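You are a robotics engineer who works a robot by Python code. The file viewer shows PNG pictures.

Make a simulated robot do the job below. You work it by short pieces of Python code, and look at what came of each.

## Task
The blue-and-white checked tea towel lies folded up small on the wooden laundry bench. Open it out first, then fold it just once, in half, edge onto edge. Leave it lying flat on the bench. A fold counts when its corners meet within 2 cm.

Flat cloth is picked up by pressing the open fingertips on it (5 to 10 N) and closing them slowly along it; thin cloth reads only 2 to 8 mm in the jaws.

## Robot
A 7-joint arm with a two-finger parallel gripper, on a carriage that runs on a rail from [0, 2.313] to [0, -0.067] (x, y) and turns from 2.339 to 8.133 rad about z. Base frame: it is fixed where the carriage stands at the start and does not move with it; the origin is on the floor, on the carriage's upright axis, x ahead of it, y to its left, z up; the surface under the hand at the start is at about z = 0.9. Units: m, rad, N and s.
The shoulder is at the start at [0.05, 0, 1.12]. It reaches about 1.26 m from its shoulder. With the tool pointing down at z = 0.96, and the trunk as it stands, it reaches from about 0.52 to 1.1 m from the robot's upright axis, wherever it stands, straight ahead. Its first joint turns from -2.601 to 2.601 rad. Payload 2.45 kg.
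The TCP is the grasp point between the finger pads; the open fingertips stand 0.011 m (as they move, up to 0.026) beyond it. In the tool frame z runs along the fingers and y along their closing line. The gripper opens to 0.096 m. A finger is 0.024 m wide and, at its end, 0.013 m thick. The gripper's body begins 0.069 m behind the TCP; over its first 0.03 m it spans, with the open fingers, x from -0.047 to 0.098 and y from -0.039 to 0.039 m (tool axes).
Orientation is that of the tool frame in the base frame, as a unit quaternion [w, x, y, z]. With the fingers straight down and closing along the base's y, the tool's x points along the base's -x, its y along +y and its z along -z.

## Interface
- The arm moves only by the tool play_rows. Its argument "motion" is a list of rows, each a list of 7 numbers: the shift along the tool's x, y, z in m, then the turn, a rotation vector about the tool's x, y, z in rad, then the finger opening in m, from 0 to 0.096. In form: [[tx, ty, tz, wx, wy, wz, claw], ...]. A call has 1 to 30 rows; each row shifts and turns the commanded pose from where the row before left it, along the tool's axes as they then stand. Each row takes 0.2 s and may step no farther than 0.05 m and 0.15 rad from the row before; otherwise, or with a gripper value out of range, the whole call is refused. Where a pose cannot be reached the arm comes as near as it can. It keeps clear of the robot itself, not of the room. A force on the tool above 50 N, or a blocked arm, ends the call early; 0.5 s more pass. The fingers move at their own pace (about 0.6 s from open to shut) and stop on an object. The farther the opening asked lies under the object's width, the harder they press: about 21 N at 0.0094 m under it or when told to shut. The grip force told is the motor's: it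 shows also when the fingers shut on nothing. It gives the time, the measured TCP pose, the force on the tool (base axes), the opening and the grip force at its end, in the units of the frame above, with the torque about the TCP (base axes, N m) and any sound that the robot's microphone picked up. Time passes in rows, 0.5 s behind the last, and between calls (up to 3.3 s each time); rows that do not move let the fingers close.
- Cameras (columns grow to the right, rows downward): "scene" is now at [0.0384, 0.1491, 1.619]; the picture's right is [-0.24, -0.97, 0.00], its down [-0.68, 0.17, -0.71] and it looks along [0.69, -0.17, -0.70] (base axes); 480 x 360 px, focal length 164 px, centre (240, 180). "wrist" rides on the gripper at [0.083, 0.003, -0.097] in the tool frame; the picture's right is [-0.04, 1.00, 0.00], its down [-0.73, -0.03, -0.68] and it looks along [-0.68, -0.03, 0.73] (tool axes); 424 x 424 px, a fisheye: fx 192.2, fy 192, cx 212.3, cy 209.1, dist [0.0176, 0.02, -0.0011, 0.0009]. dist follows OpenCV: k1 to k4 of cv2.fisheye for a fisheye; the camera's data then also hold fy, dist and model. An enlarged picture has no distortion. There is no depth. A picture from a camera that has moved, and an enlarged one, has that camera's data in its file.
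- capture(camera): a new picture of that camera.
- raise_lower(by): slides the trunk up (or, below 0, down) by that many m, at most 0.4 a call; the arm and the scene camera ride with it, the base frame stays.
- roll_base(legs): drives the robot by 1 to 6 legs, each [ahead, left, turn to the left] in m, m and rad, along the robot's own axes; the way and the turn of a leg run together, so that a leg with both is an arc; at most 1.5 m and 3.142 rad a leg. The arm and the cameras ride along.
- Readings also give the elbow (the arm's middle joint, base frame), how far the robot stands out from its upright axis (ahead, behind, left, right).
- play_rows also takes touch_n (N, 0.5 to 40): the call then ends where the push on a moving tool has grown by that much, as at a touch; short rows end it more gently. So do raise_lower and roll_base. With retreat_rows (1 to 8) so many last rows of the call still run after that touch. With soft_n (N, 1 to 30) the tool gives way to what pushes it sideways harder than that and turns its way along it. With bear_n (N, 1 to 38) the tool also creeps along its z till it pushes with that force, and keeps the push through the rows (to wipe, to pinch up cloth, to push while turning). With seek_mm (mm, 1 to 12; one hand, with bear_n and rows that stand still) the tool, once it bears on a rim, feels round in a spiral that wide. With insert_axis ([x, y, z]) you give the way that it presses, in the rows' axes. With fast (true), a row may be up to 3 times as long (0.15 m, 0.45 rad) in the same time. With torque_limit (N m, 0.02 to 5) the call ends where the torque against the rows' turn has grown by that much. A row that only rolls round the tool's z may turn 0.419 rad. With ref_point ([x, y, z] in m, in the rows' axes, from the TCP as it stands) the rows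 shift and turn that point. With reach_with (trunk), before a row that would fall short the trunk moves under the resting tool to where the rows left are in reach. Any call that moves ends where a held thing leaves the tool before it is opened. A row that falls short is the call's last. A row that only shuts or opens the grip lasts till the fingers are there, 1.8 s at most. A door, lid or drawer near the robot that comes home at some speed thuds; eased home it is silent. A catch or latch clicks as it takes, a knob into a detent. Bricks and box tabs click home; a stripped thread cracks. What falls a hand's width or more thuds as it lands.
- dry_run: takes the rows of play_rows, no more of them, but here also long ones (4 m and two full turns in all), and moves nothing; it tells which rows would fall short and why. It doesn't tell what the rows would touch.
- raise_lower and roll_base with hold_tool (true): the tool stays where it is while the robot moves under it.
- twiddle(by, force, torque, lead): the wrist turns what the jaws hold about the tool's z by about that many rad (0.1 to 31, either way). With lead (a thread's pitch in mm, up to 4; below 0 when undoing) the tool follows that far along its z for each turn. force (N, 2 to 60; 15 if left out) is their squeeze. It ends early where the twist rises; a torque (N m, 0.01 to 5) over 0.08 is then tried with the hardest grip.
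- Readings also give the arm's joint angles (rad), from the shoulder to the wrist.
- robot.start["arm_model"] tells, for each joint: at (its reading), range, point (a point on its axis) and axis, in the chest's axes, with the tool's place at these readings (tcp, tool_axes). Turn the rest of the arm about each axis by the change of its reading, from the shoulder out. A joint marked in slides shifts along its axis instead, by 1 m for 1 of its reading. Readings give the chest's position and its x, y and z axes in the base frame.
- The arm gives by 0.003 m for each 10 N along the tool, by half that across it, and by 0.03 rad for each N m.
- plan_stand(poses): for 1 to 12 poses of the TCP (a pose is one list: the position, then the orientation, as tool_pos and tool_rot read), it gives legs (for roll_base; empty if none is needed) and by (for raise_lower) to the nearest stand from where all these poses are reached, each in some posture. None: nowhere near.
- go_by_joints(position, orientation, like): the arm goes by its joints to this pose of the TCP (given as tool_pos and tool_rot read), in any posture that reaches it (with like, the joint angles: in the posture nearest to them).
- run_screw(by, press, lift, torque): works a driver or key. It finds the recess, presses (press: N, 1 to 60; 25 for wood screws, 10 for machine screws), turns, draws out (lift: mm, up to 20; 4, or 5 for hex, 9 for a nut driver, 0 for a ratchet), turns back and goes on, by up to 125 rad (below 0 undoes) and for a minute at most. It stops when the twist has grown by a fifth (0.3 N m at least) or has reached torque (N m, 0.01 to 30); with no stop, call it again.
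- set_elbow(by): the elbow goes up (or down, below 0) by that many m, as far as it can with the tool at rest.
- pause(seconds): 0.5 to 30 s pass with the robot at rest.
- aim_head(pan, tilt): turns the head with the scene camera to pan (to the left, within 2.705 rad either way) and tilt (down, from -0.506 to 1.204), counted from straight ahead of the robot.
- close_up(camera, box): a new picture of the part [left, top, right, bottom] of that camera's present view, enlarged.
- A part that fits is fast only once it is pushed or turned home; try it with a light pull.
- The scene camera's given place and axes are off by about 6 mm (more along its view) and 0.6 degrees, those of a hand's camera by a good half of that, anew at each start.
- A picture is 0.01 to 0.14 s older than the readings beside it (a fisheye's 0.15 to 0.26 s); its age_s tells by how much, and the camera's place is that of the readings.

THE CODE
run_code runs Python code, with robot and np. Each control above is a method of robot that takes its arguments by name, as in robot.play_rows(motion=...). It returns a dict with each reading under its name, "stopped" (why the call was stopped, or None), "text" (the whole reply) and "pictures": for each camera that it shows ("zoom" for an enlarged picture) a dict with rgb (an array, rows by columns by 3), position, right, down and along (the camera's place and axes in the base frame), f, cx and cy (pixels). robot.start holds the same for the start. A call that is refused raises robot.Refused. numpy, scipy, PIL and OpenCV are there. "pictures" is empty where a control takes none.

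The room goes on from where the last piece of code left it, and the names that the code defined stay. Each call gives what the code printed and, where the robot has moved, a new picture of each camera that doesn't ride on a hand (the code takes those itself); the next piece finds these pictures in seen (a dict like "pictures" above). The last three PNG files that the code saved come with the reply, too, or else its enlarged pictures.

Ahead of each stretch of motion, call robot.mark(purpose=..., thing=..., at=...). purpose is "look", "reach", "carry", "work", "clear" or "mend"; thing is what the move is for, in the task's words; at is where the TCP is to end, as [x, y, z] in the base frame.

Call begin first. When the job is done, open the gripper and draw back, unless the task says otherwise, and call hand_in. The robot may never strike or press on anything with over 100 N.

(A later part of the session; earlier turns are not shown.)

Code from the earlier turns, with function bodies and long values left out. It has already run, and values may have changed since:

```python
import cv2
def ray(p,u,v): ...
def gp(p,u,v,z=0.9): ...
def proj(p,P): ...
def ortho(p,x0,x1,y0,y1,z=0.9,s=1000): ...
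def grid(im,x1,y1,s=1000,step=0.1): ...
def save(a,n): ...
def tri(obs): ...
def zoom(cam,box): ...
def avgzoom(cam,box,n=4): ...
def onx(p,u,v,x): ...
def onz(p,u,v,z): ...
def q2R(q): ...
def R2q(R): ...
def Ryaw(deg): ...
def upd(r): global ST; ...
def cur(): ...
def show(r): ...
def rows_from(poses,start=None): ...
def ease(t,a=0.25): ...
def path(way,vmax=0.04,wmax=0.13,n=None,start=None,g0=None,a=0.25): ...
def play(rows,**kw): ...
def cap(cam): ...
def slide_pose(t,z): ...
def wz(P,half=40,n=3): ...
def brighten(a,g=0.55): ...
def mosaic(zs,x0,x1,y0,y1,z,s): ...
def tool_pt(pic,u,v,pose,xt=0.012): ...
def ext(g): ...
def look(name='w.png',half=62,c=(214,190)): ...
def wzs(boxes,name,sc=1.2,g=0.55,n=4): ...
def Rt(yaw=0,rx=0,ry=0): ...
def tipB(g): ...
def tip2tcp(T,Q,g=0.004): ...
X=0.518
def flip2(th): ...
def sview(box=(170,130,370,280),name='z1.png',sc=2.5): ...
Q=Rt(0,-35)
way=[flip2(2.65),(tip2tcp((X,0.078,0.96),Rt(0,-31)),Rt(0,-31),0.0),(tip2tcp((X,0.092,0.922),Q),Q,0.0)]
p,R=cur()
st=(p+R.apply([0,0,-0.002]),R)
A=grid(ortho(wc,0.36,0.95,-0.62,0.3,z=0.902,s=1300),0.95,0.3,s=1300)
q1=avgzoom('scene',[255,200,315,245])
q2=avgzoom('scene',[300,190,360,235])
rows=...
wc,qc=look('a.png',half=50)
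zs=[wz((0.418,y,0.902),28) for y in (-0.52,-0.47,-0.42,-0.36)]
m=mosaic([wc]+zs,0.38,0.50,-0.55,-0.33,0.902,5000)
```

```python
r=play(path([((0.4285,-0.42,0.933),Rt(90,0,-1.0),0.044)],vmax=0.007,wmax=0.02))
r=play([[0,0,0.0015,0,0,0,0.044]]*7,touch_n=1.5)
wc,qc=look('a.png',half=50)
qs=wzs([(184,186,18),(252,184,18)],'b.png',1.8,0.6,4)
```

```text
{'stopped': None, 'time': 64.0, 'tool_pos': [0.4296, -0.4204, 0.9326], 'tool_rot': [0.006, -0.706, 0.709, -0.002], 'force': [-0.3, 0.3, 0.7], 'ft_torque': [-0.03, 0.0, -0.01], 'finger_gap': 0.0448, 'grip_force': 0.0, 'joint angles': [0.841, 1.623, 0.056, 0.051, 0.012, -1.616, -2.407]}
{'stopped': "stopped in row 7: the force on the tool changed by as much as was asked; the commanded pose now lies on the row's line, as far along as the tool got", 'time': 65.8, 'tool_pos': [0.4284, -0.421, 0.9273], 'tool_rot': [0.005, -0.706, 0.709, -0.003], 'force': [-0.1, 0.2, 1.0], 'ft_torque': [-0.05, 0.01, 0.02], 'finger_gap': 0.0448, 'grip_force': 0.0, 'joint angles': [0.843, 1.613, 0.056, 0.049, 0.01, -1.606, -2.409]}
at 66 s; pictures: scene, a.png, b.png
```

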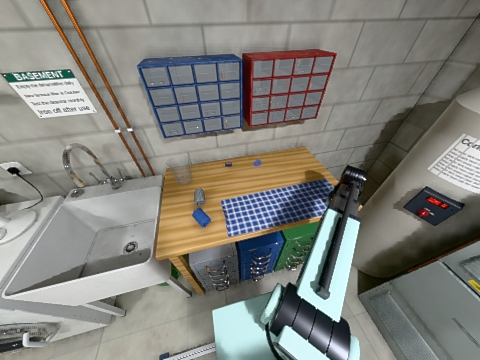

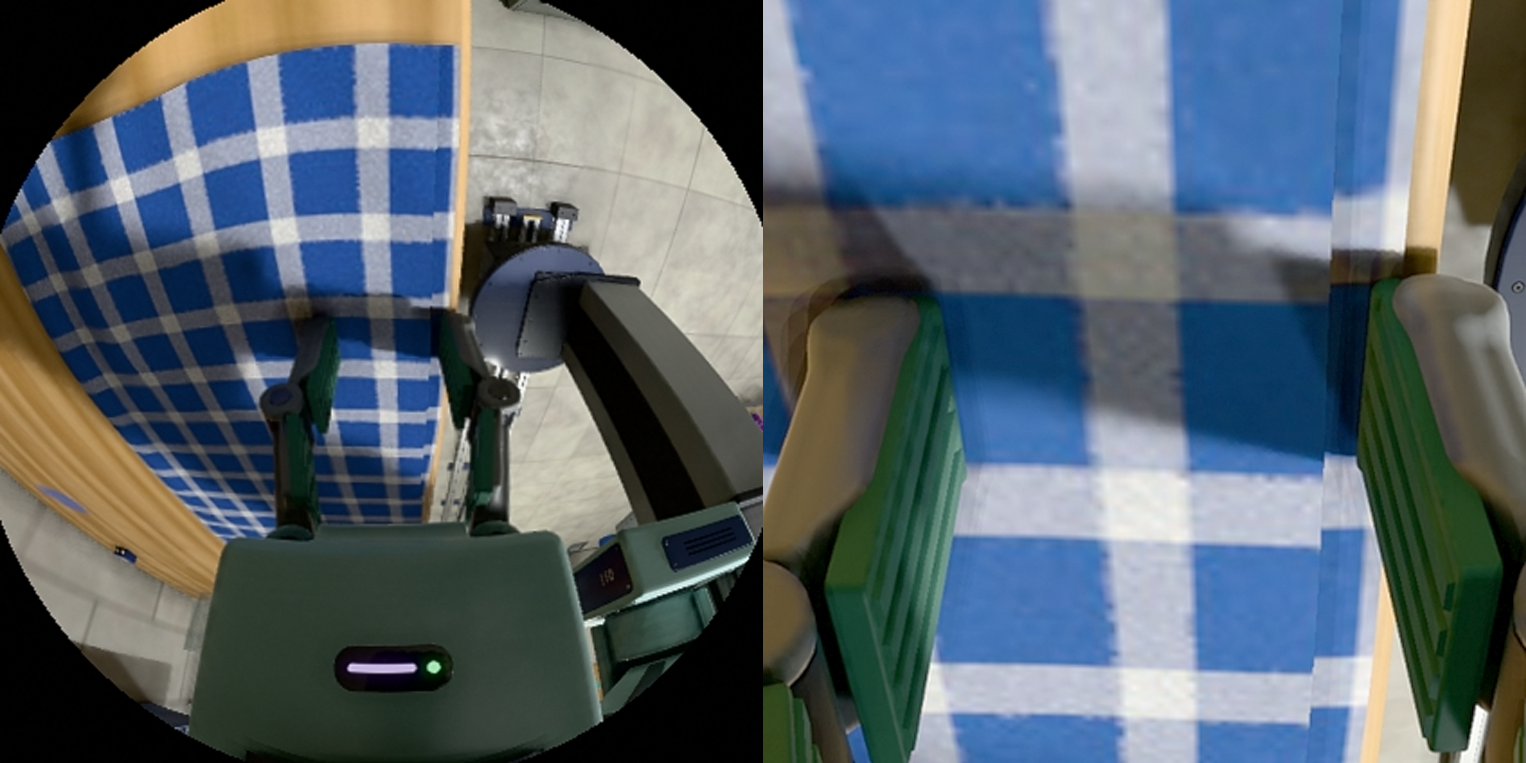

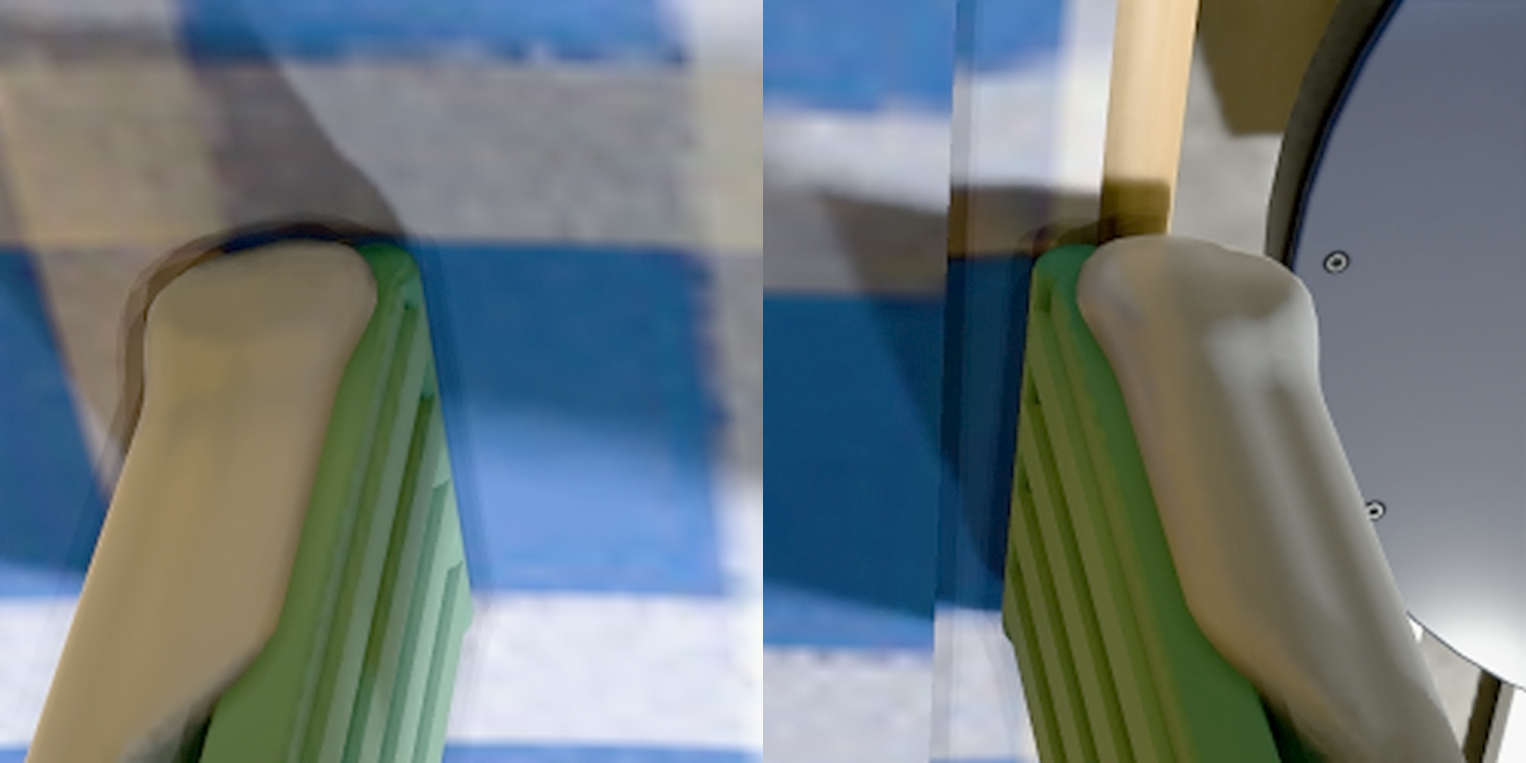

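```python
robot.mark(purpose='work',thing='top layer of the tea towel',at=[0.449,-0.421,0.928])
rows=[[0,0,0,0,0,0,0.044]]*2+[[0,-0.00175,0,0,0,0,g] for g in (0.0405,0.037,0.0335,0.03)]+[[0,0,0,0,0,0,0.03]]*2
r=play(rows,bear_n=2)
wc,qc=look('a.png',half=50)
qs=wzs([(240,160,22),(235,195,22)],'b.png',1.8,0.6,4)
```

```text
{'stopped': None, 'time': 67.7, 'tool_pos': [0.4348, -0.4216, 0.9285], 'tool_rot': [0.005, -0.706, 0.708, -0.004], 'force': [-0.8, 0.4, 1.9], 'ft_torque': [-0.01, 0.05, 0.0], 'finger_gap': 0.0297, 'grip_force': 0.7, 'joint angles': [0.834, 1.613, 0.058, 0.052, 0.012, -1.606, -2.402]}
at 68 s; pictures: scene, a.png, b.png
```

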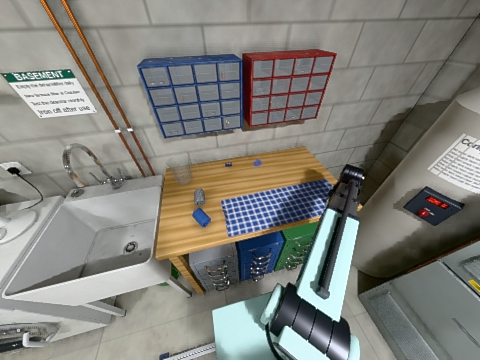

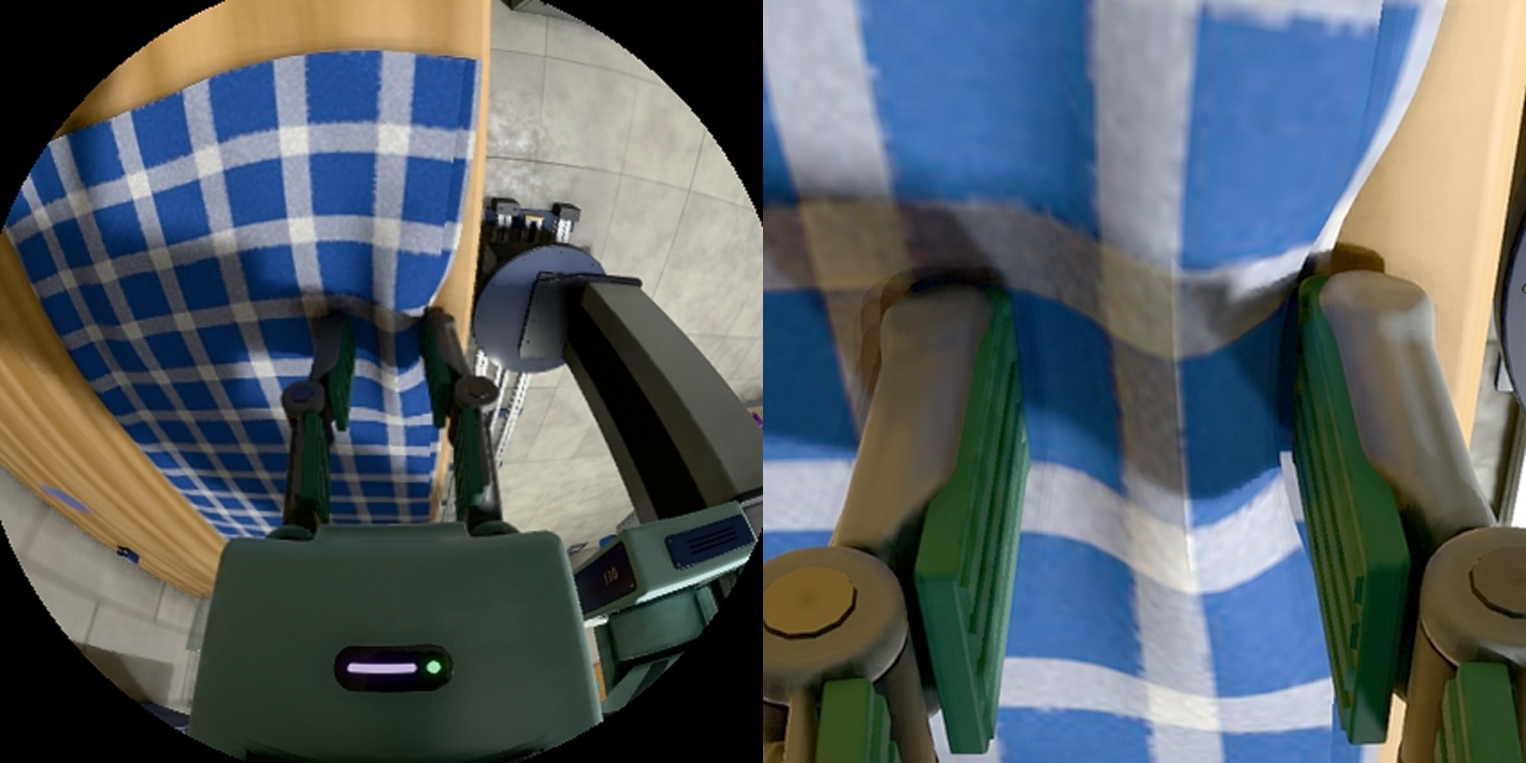

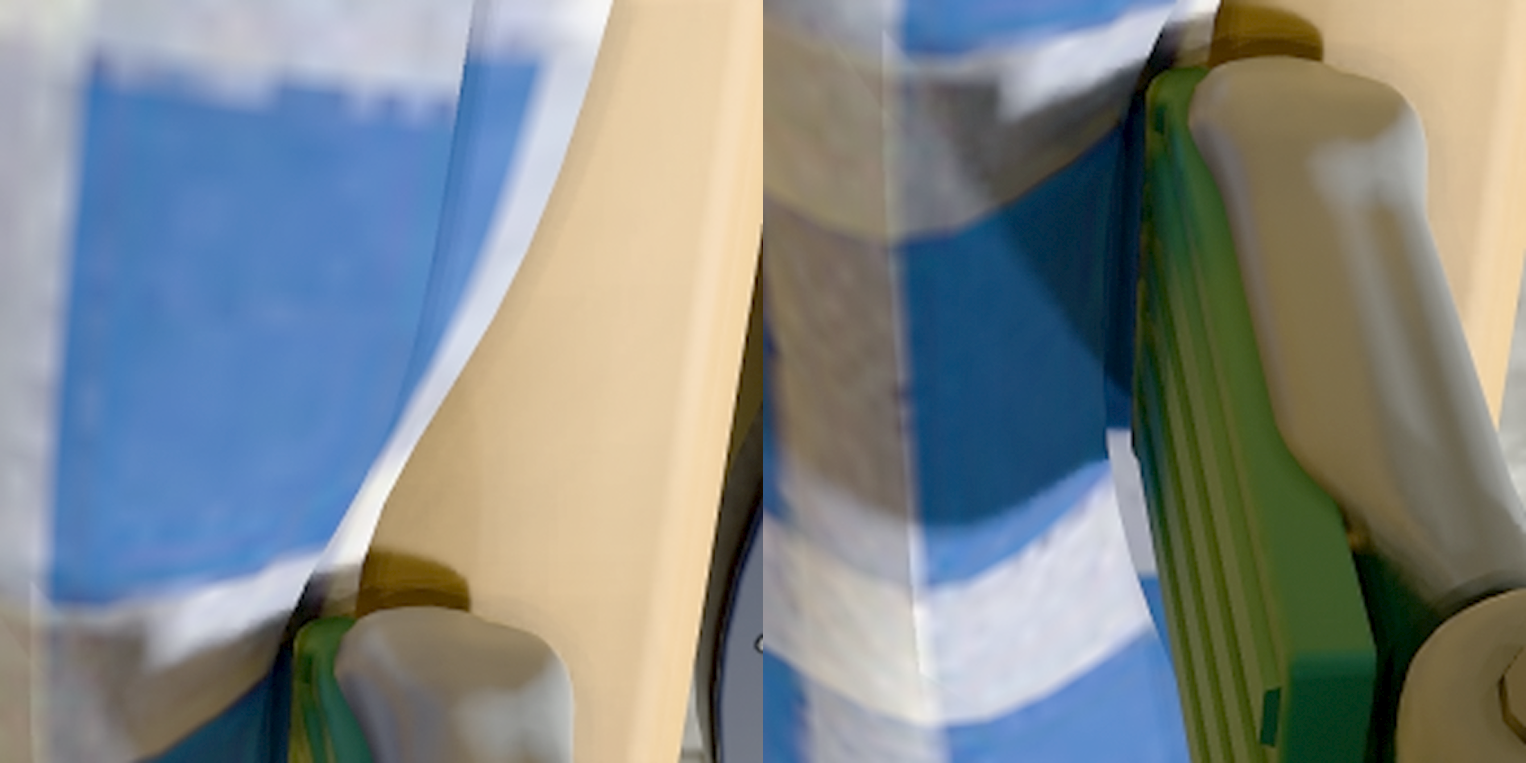

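```python
rows=[[0,0,0,-0.0225,0,0,0.03]]*2+[[0,0,0,0,0,0,0.03]]*2
r=play(rows,bear_n=2,ref_point=[0,-0.019,0.026])
wc,qc=look('a.png',half=50)
qs=wzs([(240,160,22),(235,195,22)],'b.png',1.8,0.6,4)
```

```text
{'stopped': None, 'time': 68.7, 'tool_pos': [0.4353, -0.4225, 0.9274], 'tool_rot': [-0.007, -0.705, 0.709, 0.007], 'force': [0.1, 0.4, 2.8], 'ft_torque': [-0.03, -0.05, 0.05], 'finger_gap': 0.0297, 'grip_force': 0.8, 'joint angles': [0.824, 1.614, 0.061, 0.054, -0.016, -1.628, -2.391]}
at 69 s; pictures: scene, a.png, b.png
```

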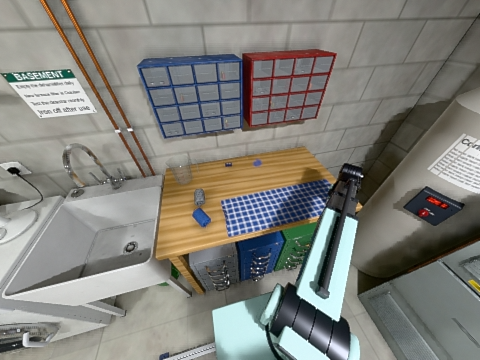

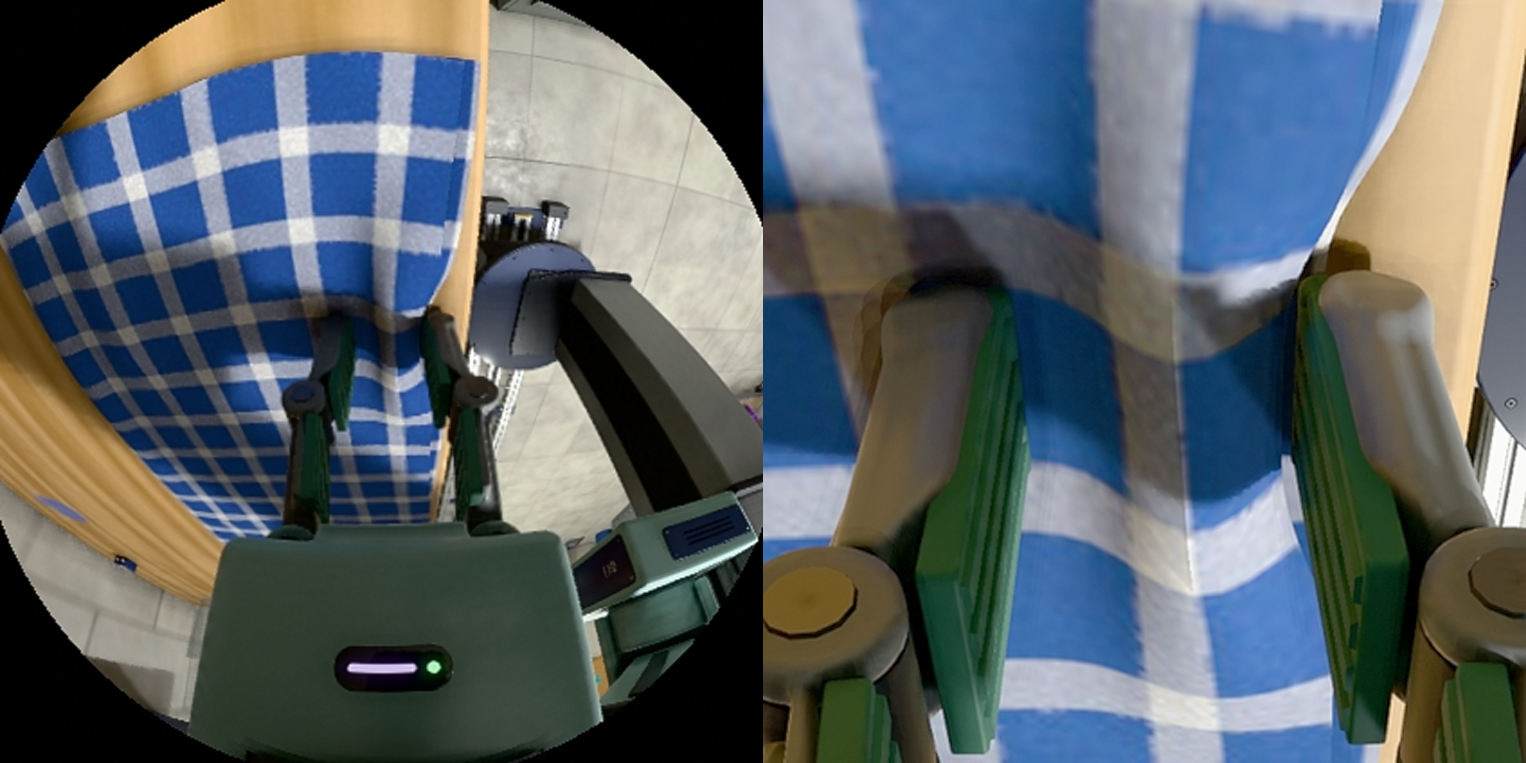

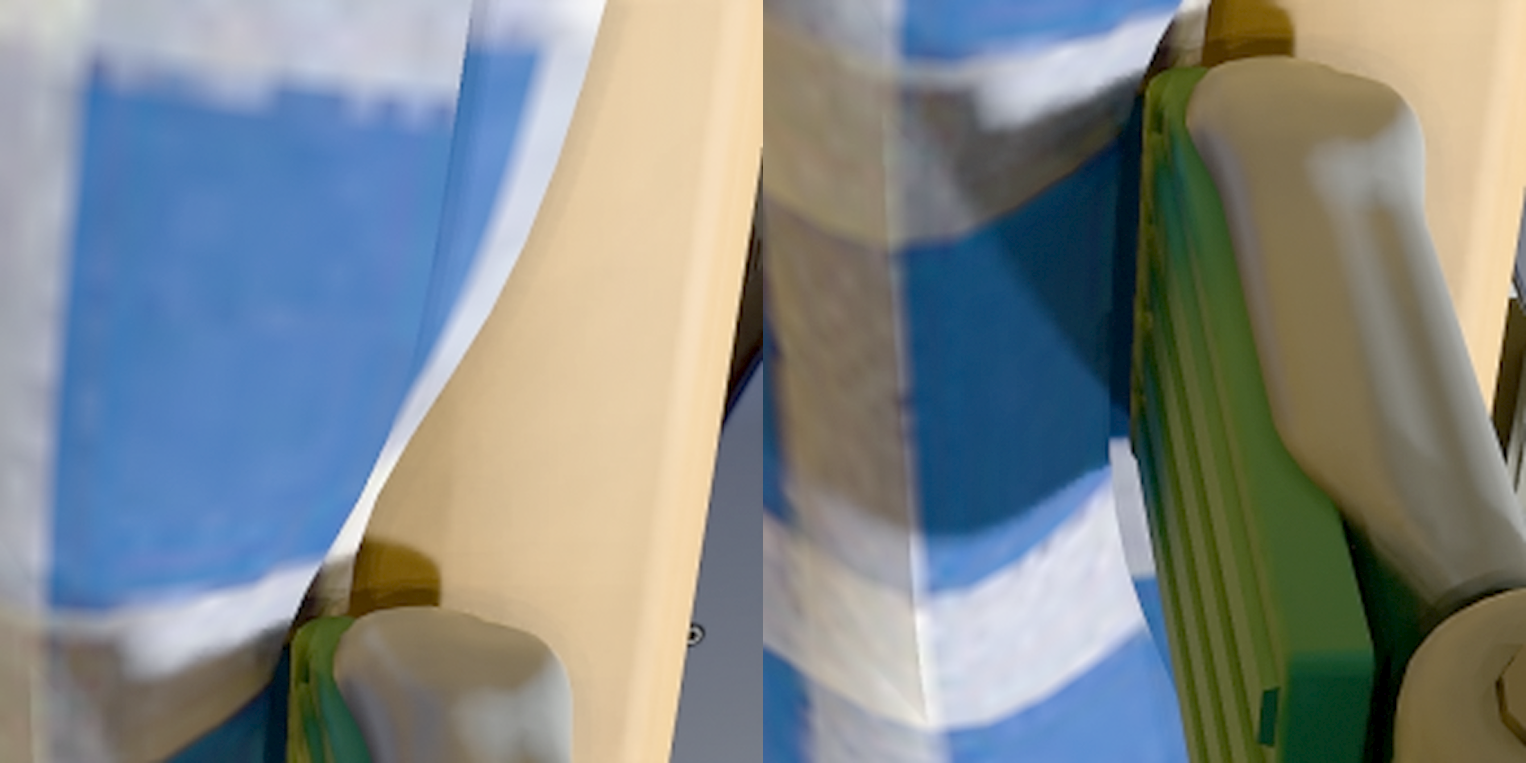

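```python
rows=[[0,0,0,-0.0225,0,0,0.03]]*2+[[0,0,0,0,0,0,0.03]]*2
r=play(rows,bear_n=1.5,ref_point=[0,-0.019,0.026])
wc,qc=look('a.png',half=50)
qs=wzs([(240,160,22),(235,195,22)],'b.png',1.8,0.6,4)
```

```text
{'stopped': None, 'time': 69.7, 'tool_pos': [0.4377, -0.4212, 0.9295], 'tool_rot': [-0.027, -0.705, 0.708, 0.025], 'force': [0.5, 0.0, 3.3], 'ft_torque': [-0.03, -0.09, 0.03], 'finger_gap': 0.0297, 'grip_force': 0.1, 'joint angles': [0.806, 1.614, 0.065, 0.059, -0.056, -1.663, -2.377]}
at 70 s; pictures: scene, a.png, b.png
```

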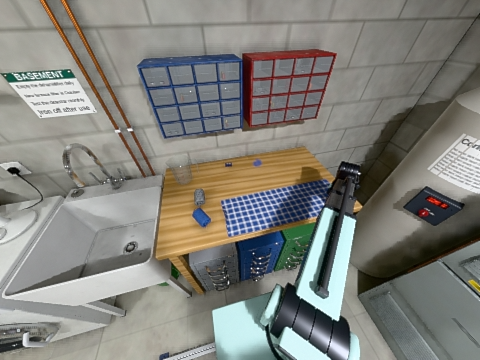

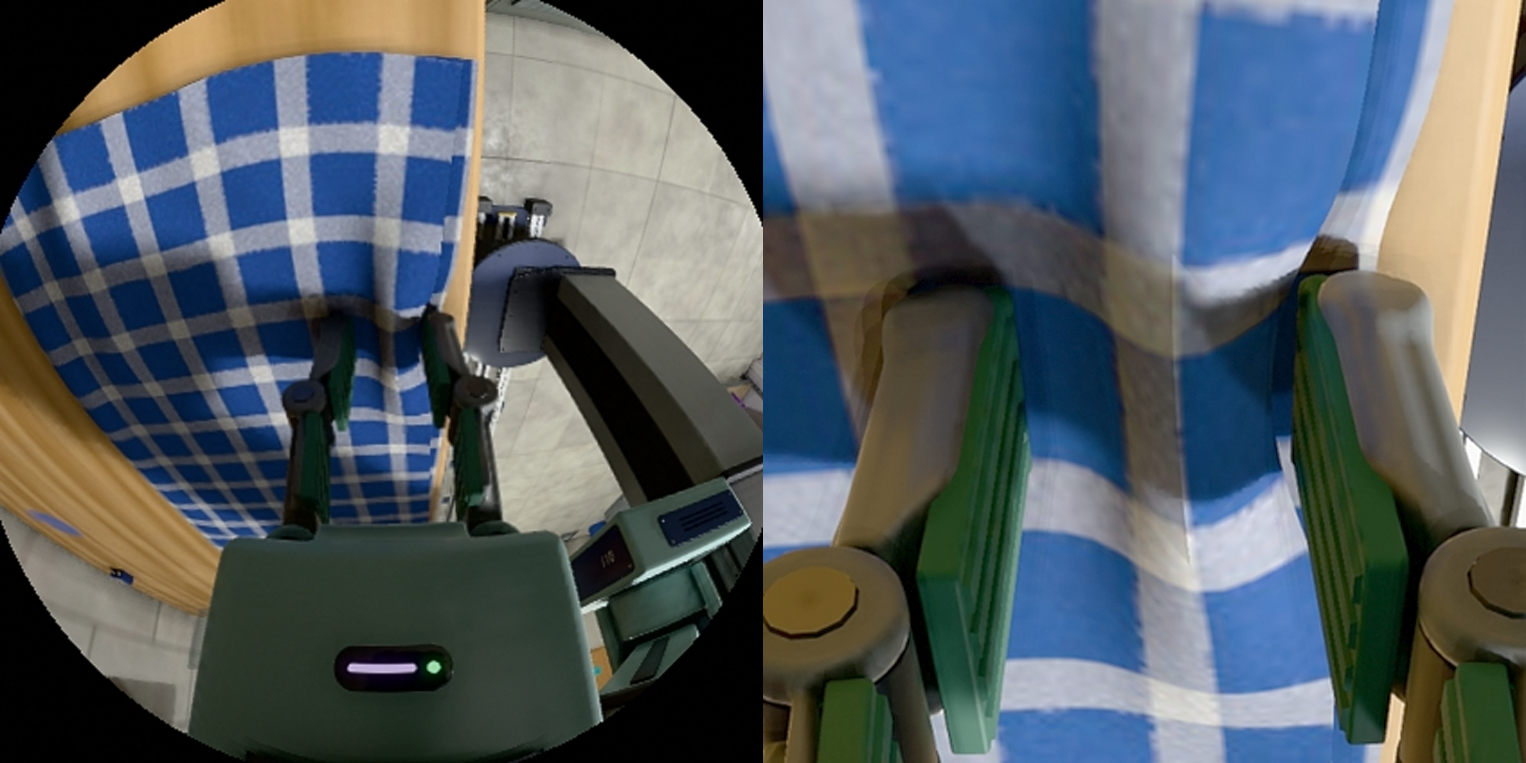

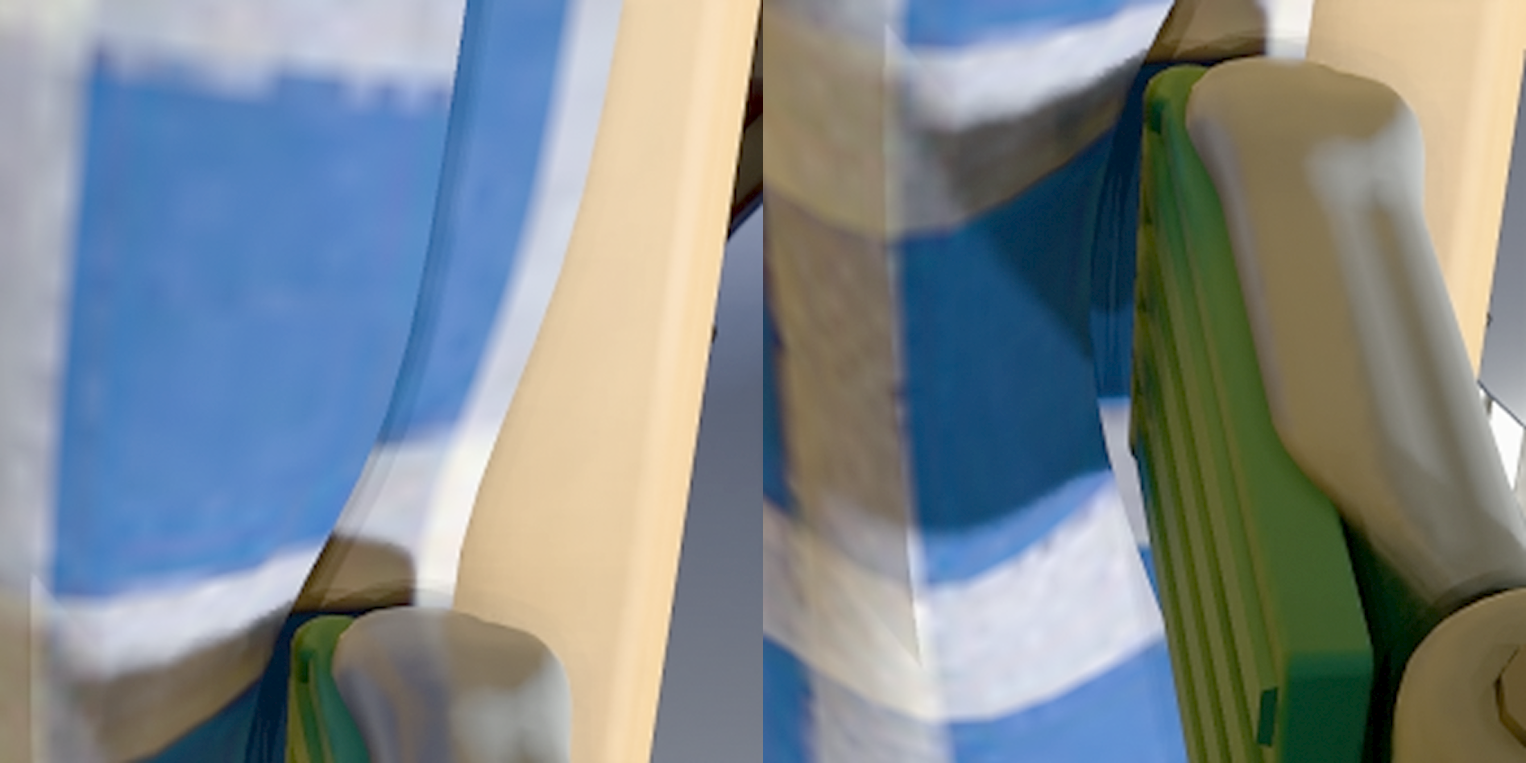

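```python
p,R=cur()
def tipBs(g,sg): return np.array([0,sg*(g/2+0.004),ext(g)])
B0=p+R.apply(tipBs(0.03,-1))
def closeposes(gs,ts):
    out=[]
    for g,t in zip(gs,ts):
        Q=Rt(90,0,t);out.append((B0-Q.apply(tipBs(g,-1)),Q,g))
    return out
r=play(rows_from(closeposes((0.026,0.022,0.018,0.018),(4.4,4.8,5.4,5.4))),bear_n=1.5)
wc,qc=look('a.png',half=50)
qs=wzs([(232,160,22),(225,195,22)],'b.png',1.8,0.6,4)
```

```text
{'stopped': None, 'time': 70.9, 'tool_pos': [0.4423, -0.4211, 0.9296], 'tool_rot': [0.033, 0.707, -0.706, -0.033], 'force': [-0.6, 0.6, 3.0], 'ft_torque': [0.03, -0.04, 0.03], 'finger_gap': 0.0182, 'grip_force': 0.1, 'joint angles': [0.796, 1.613, 0.068, 0.063, -0.066, -1.677, -2.372]}
at 71 s; pictures: scene, a.png, b.png
```

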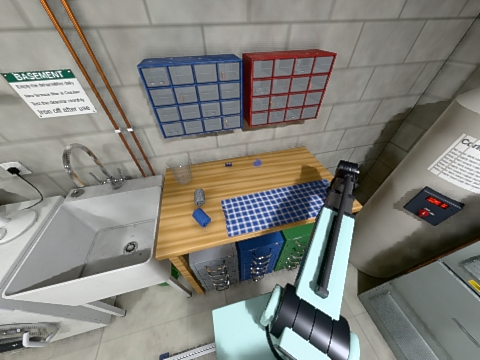

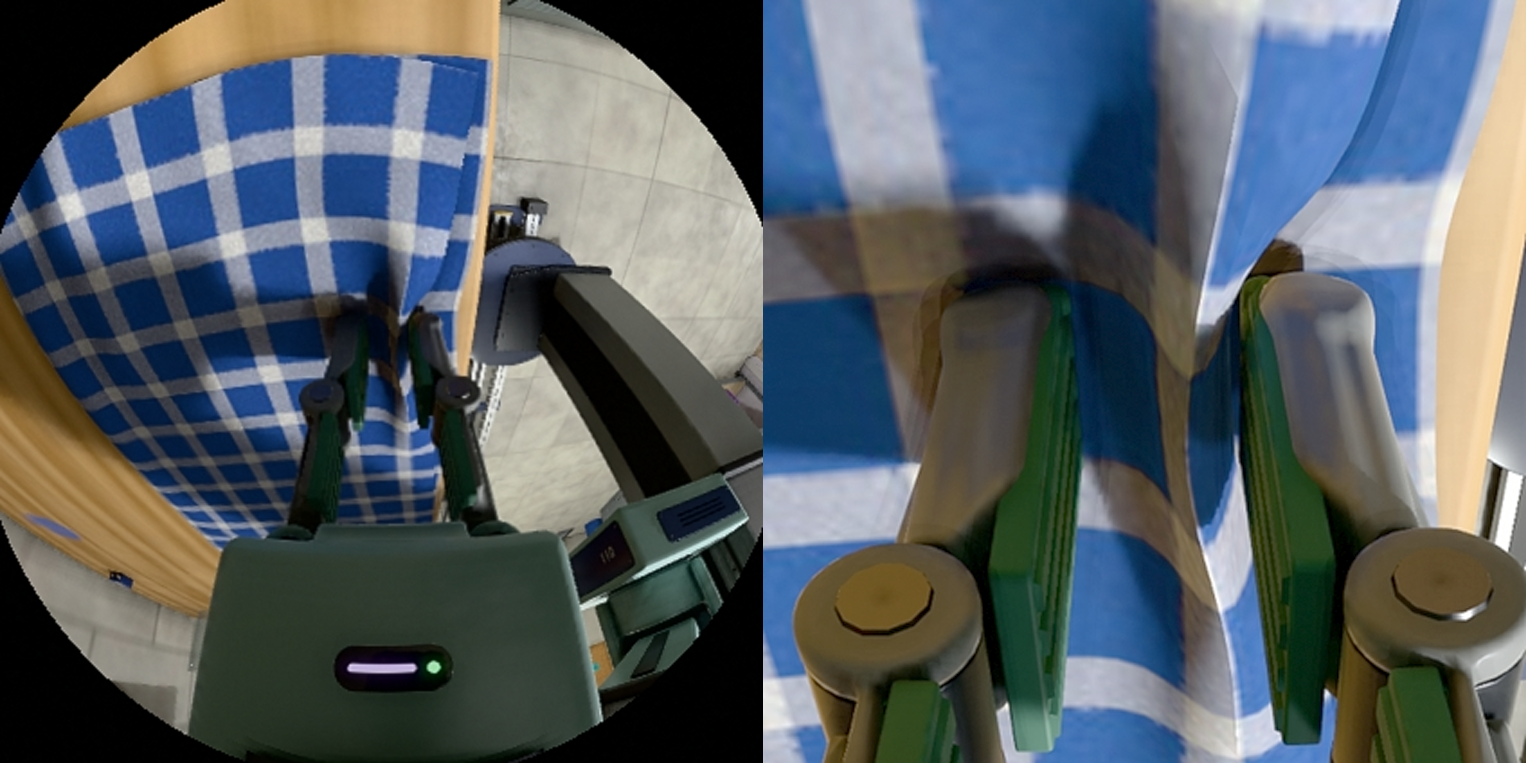

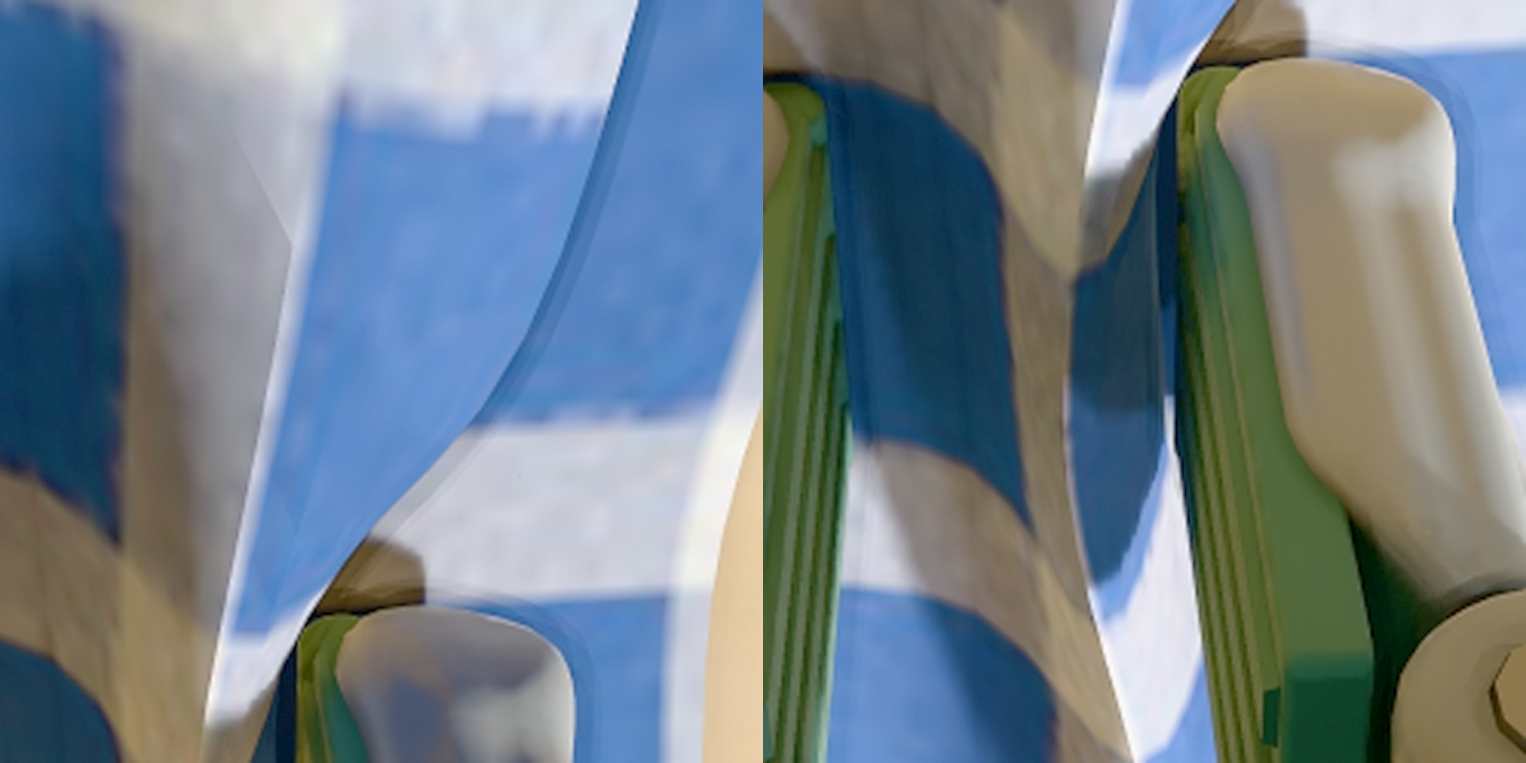

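```python
rows=rows_from(closeposes((0.014,0.010,0.006),(6,7,8)))+[[0,0,0,0,0,0,0.0]]*2
r=play(rows,bear_n=1.5)
p,R=cur();T0=p+R.apply([0,0,0.025]);print(T0)
Y1=-0.421
def flip1(th):
    T=np.array([0.635-0.186*np.cos(th),Y1,0.908+0.155*np.sin(th)])
    t=np.interp(th,[0,1.2,2.2,np.pi],[8,-10,-22,-22]);Q=Rt(90,0,t)
    return (tip2tcp(T,Q),Q,0.0)
way=[flip1(t) for t in np.linspace(0.25,2.3,7)]
rows=path(way,vmax=0.022,g0=0.0)
print(len(rows),robot.dry_run(motion=rows_from([flip1(t) for t in np.linspace(0.25,3.08,20)]))['text'])
robot.mark(purpose='work',thing='tea towel (open the second fold)',at=[float(v) for v in flip1(3.08)[0]])
r=play(rows)
wc,qc=look('b.png',half=100);sq=sview()
```

```text
{'stopped': None, 'time': 72.0, 'tool_pos': [0.4536, -0.4208, 0.9292], 'tool_rot': [0.05, 0.705, -0.705, -0.049], 'force': [-1.4, 1.8, 2.6], 'ft_torque': [0.0, 0.03, -0.03], 'finger_gap': 0.0024, 'grip_force': 20.9, 'joint angles': [0.771, 1.607, 0.075, 0.07, -0.099, -1.707, -2.351]}
[ 0.45010659 -0.42083529  0.90444531]
24 every row is in reach
{'stopped': None, 'time': 77.2, 'tool_pos': [0.7476, -0.4211, 1.0459], 'tool_rot': [-0.135, 0.695, -0.693, 0.134], 'force': [0.0, -0.3, 0.1], 'ft_torque': [0.03, 0.04, 0.04], 'finger_gap': 0.0024, 'grip_force': 21.4, 'joint angles': [0.6, 1.738, 0.152, 0.147, 0.216, -1.422, -2.171]}
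at 78 s; pictures: scene, b.png, z1.png
```

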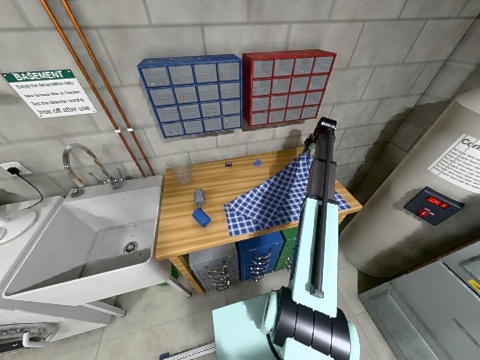

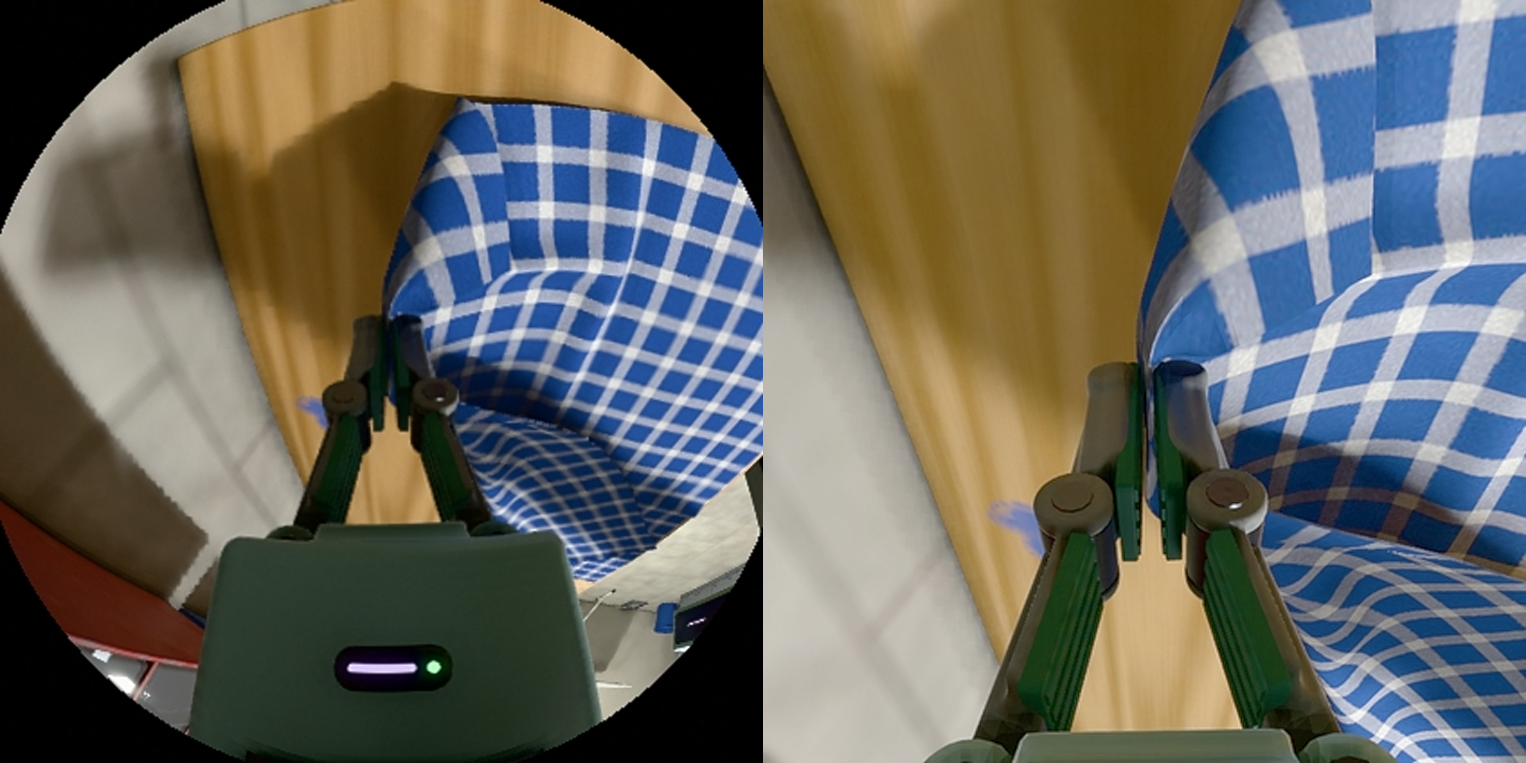

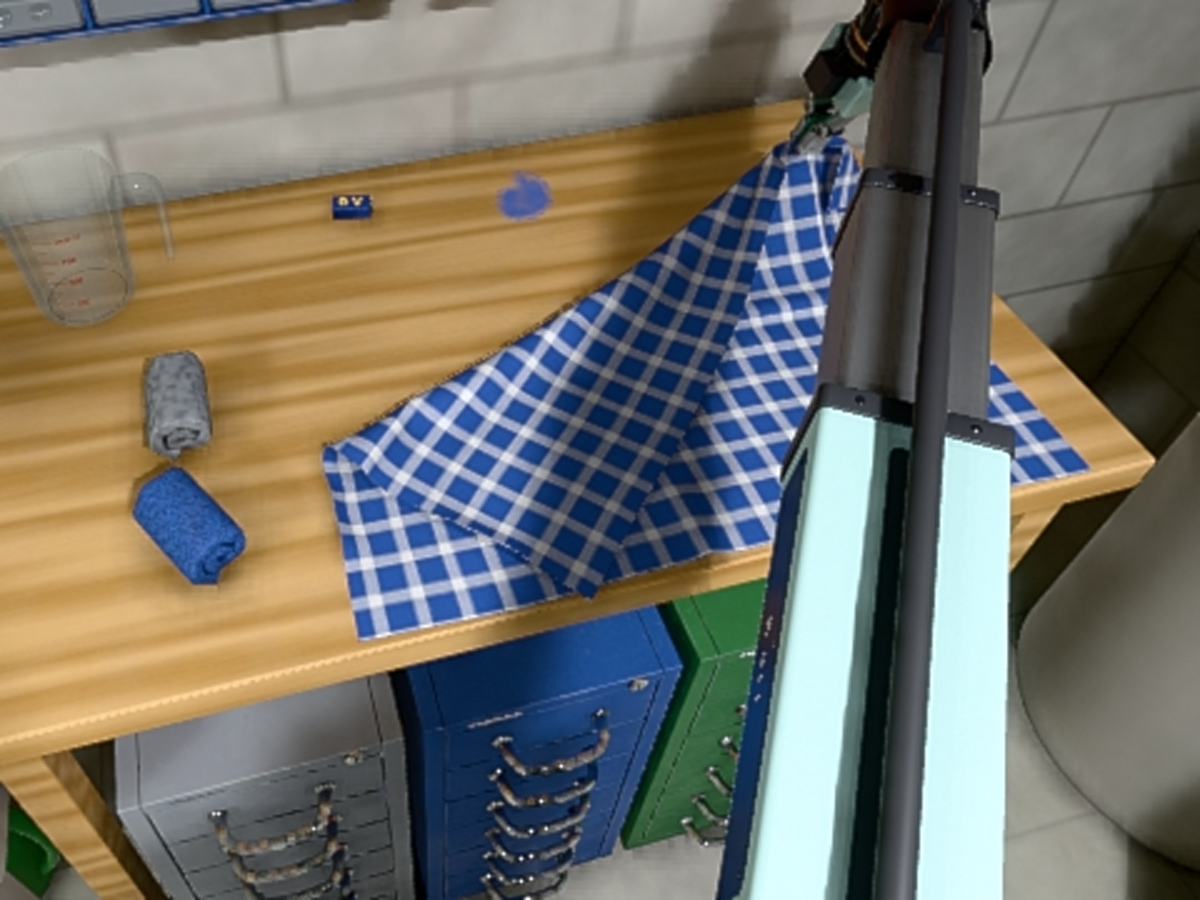

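```python
def P1(T,yaw,ry,g=0.0,rx=0):
    Q=Rt(yaw,rx,ry);return (tip2tcp(T,Q),Q,g)
way=[P1((0.795,Y1,0.985),112,-20),P1((0.822,Y1,0.94),126,-17),P1((0.826,Y1,0.922),126,-16)]
rows=path(way,vmax=0.018,wmax=0.12,g0=0.0)
print(len(rows),robot.dry_run(motion=rows)['text'])
for P,Q,g in way: print(P-Q.apply([0,0,0.217]))
r=play(rows)
wc,qc=look('b.png',half=100);sq=sview()
```

```text
10 every row is in reach
[ 0.71223113 -0.421       1.21240561]
[ 0.75124605 -0.421       1.17142575]
[ 0.75929576 -0.421       1.15462533]
{'stopped': None, 'time': 80.1, 'tool_pos': [0.8203, -0.4231, 0.9449], 'tool_rot': [-0.065, 0.881, -0.451, 0.126], 'force': [0.0, 0.4, -0.4], 'ft_torque': [0.02, -0.01, -0.03], 'finger_gap': 0.0024, 'grip_force': 21.2, 'joint angles': [0.538, 1.609, 0.187, 0.18, 0.148, -1.365, -2.745]}
at 80 s; pictures: scene, b.png, z1.png
```

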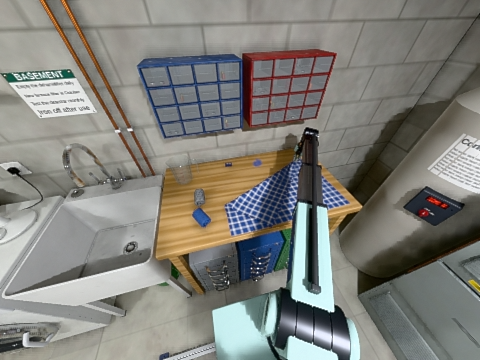

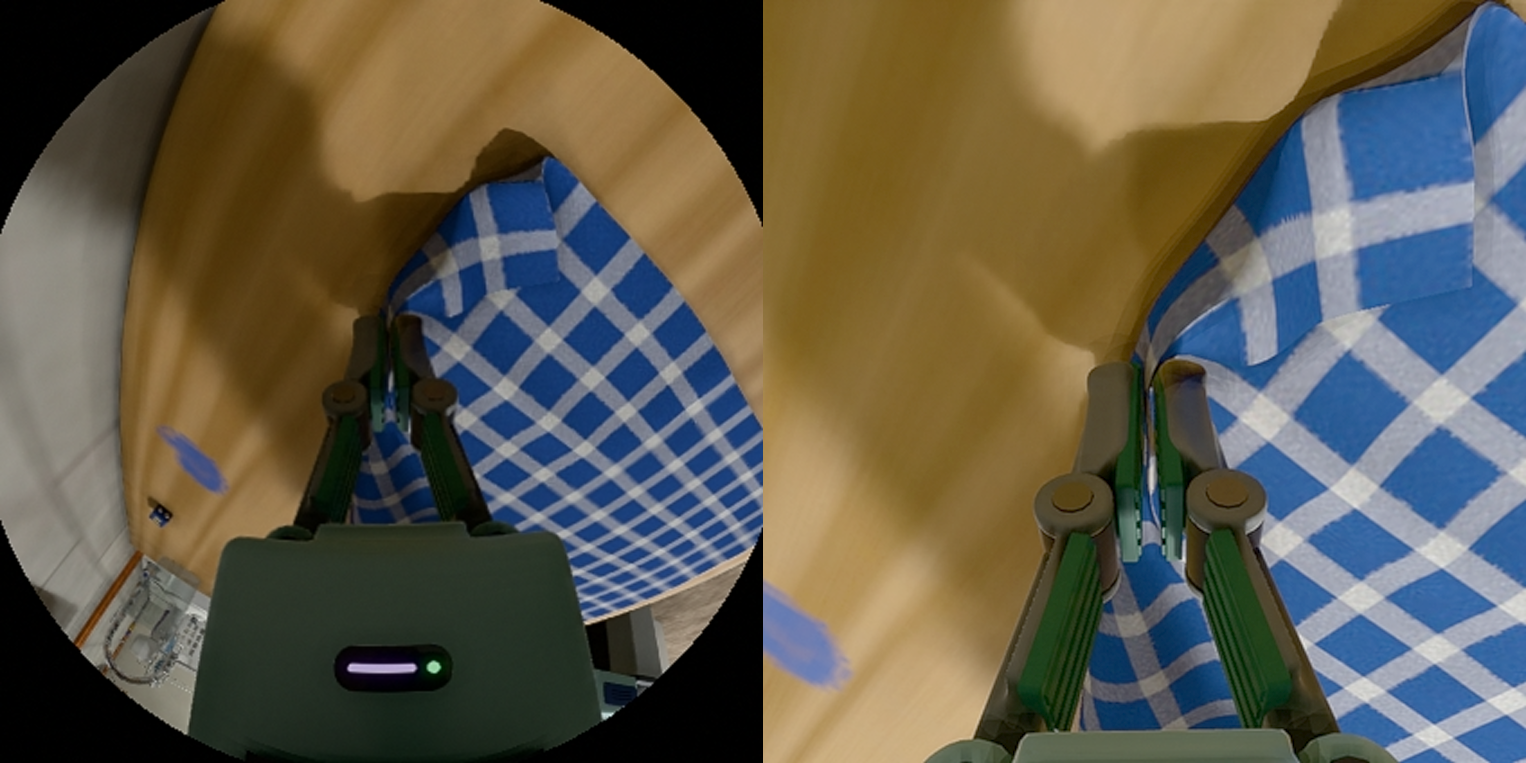

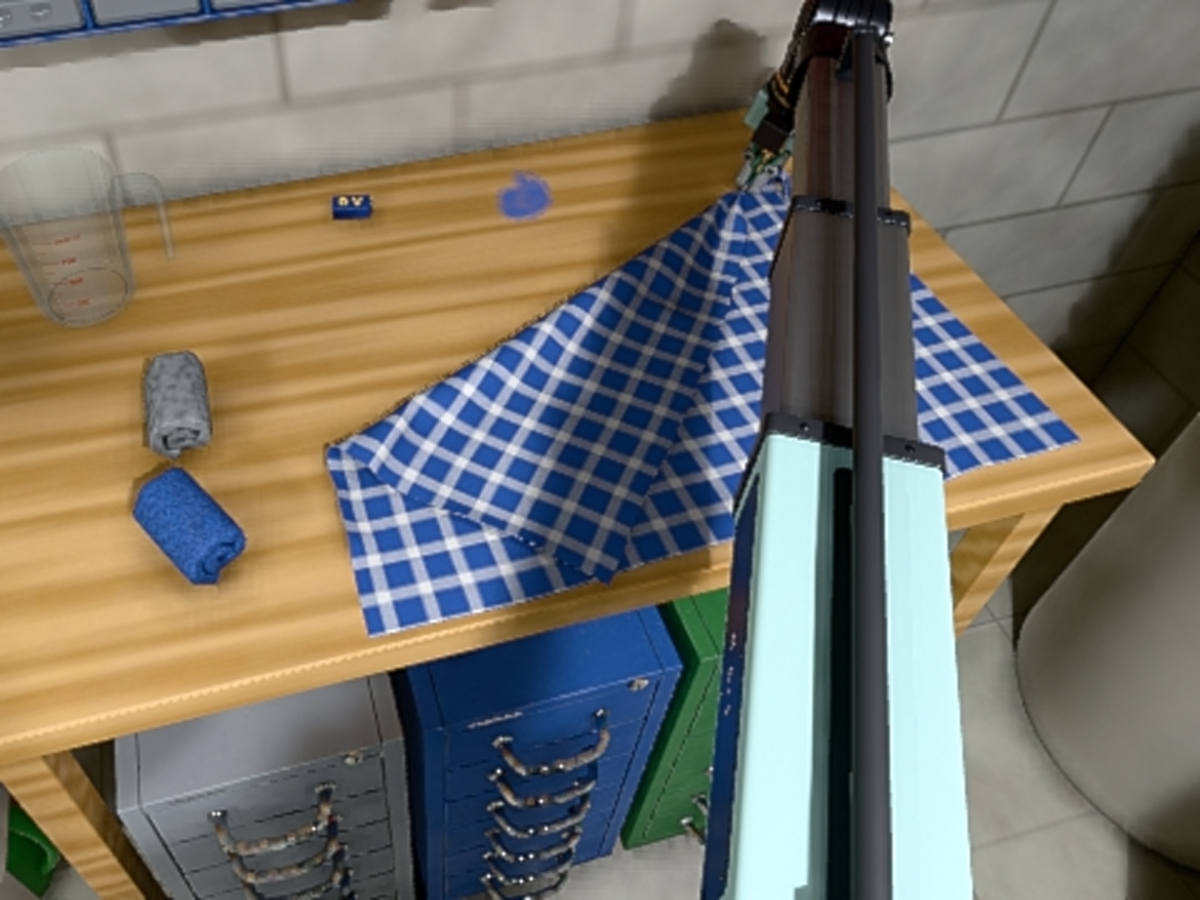

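```python
robot.mark(purpose='clear',thing='tea towel',at=[0.82,-0.423,0.945])
r=play([[0,0,0,0,0,0,0.02],[0,0,0,0,0,0,0.04],[0,0,0,0,0,0,0.058]])
wc,qc=look('b.png',half=100)
save(grid(ortho(wc,0.55,0.95,-0.62,-0.2,z=0.905,s=2000),0.95,-0.2,s=2000,step=0.05),'o0.png')
```

```text
{'stopped': None, 'time': 81.5, 'tool_pos': [0.8206, -0.4233, 0.9448], 'tool_rot': [-0.064, 0.881, -0.452, 0.123], 'force': [0.0, -0.6, 0.1], 'ft_torque': [-0.03, -0.06, 0.01], 'finger_gap': 0.0574, 'grip_force': 0.1, 'joint angles': [0.538, 1.611, 0.187, 0.182, 0.147, -1.374, -2.744]}
at 82 s; pictures: scene, b.png, o0.png
```

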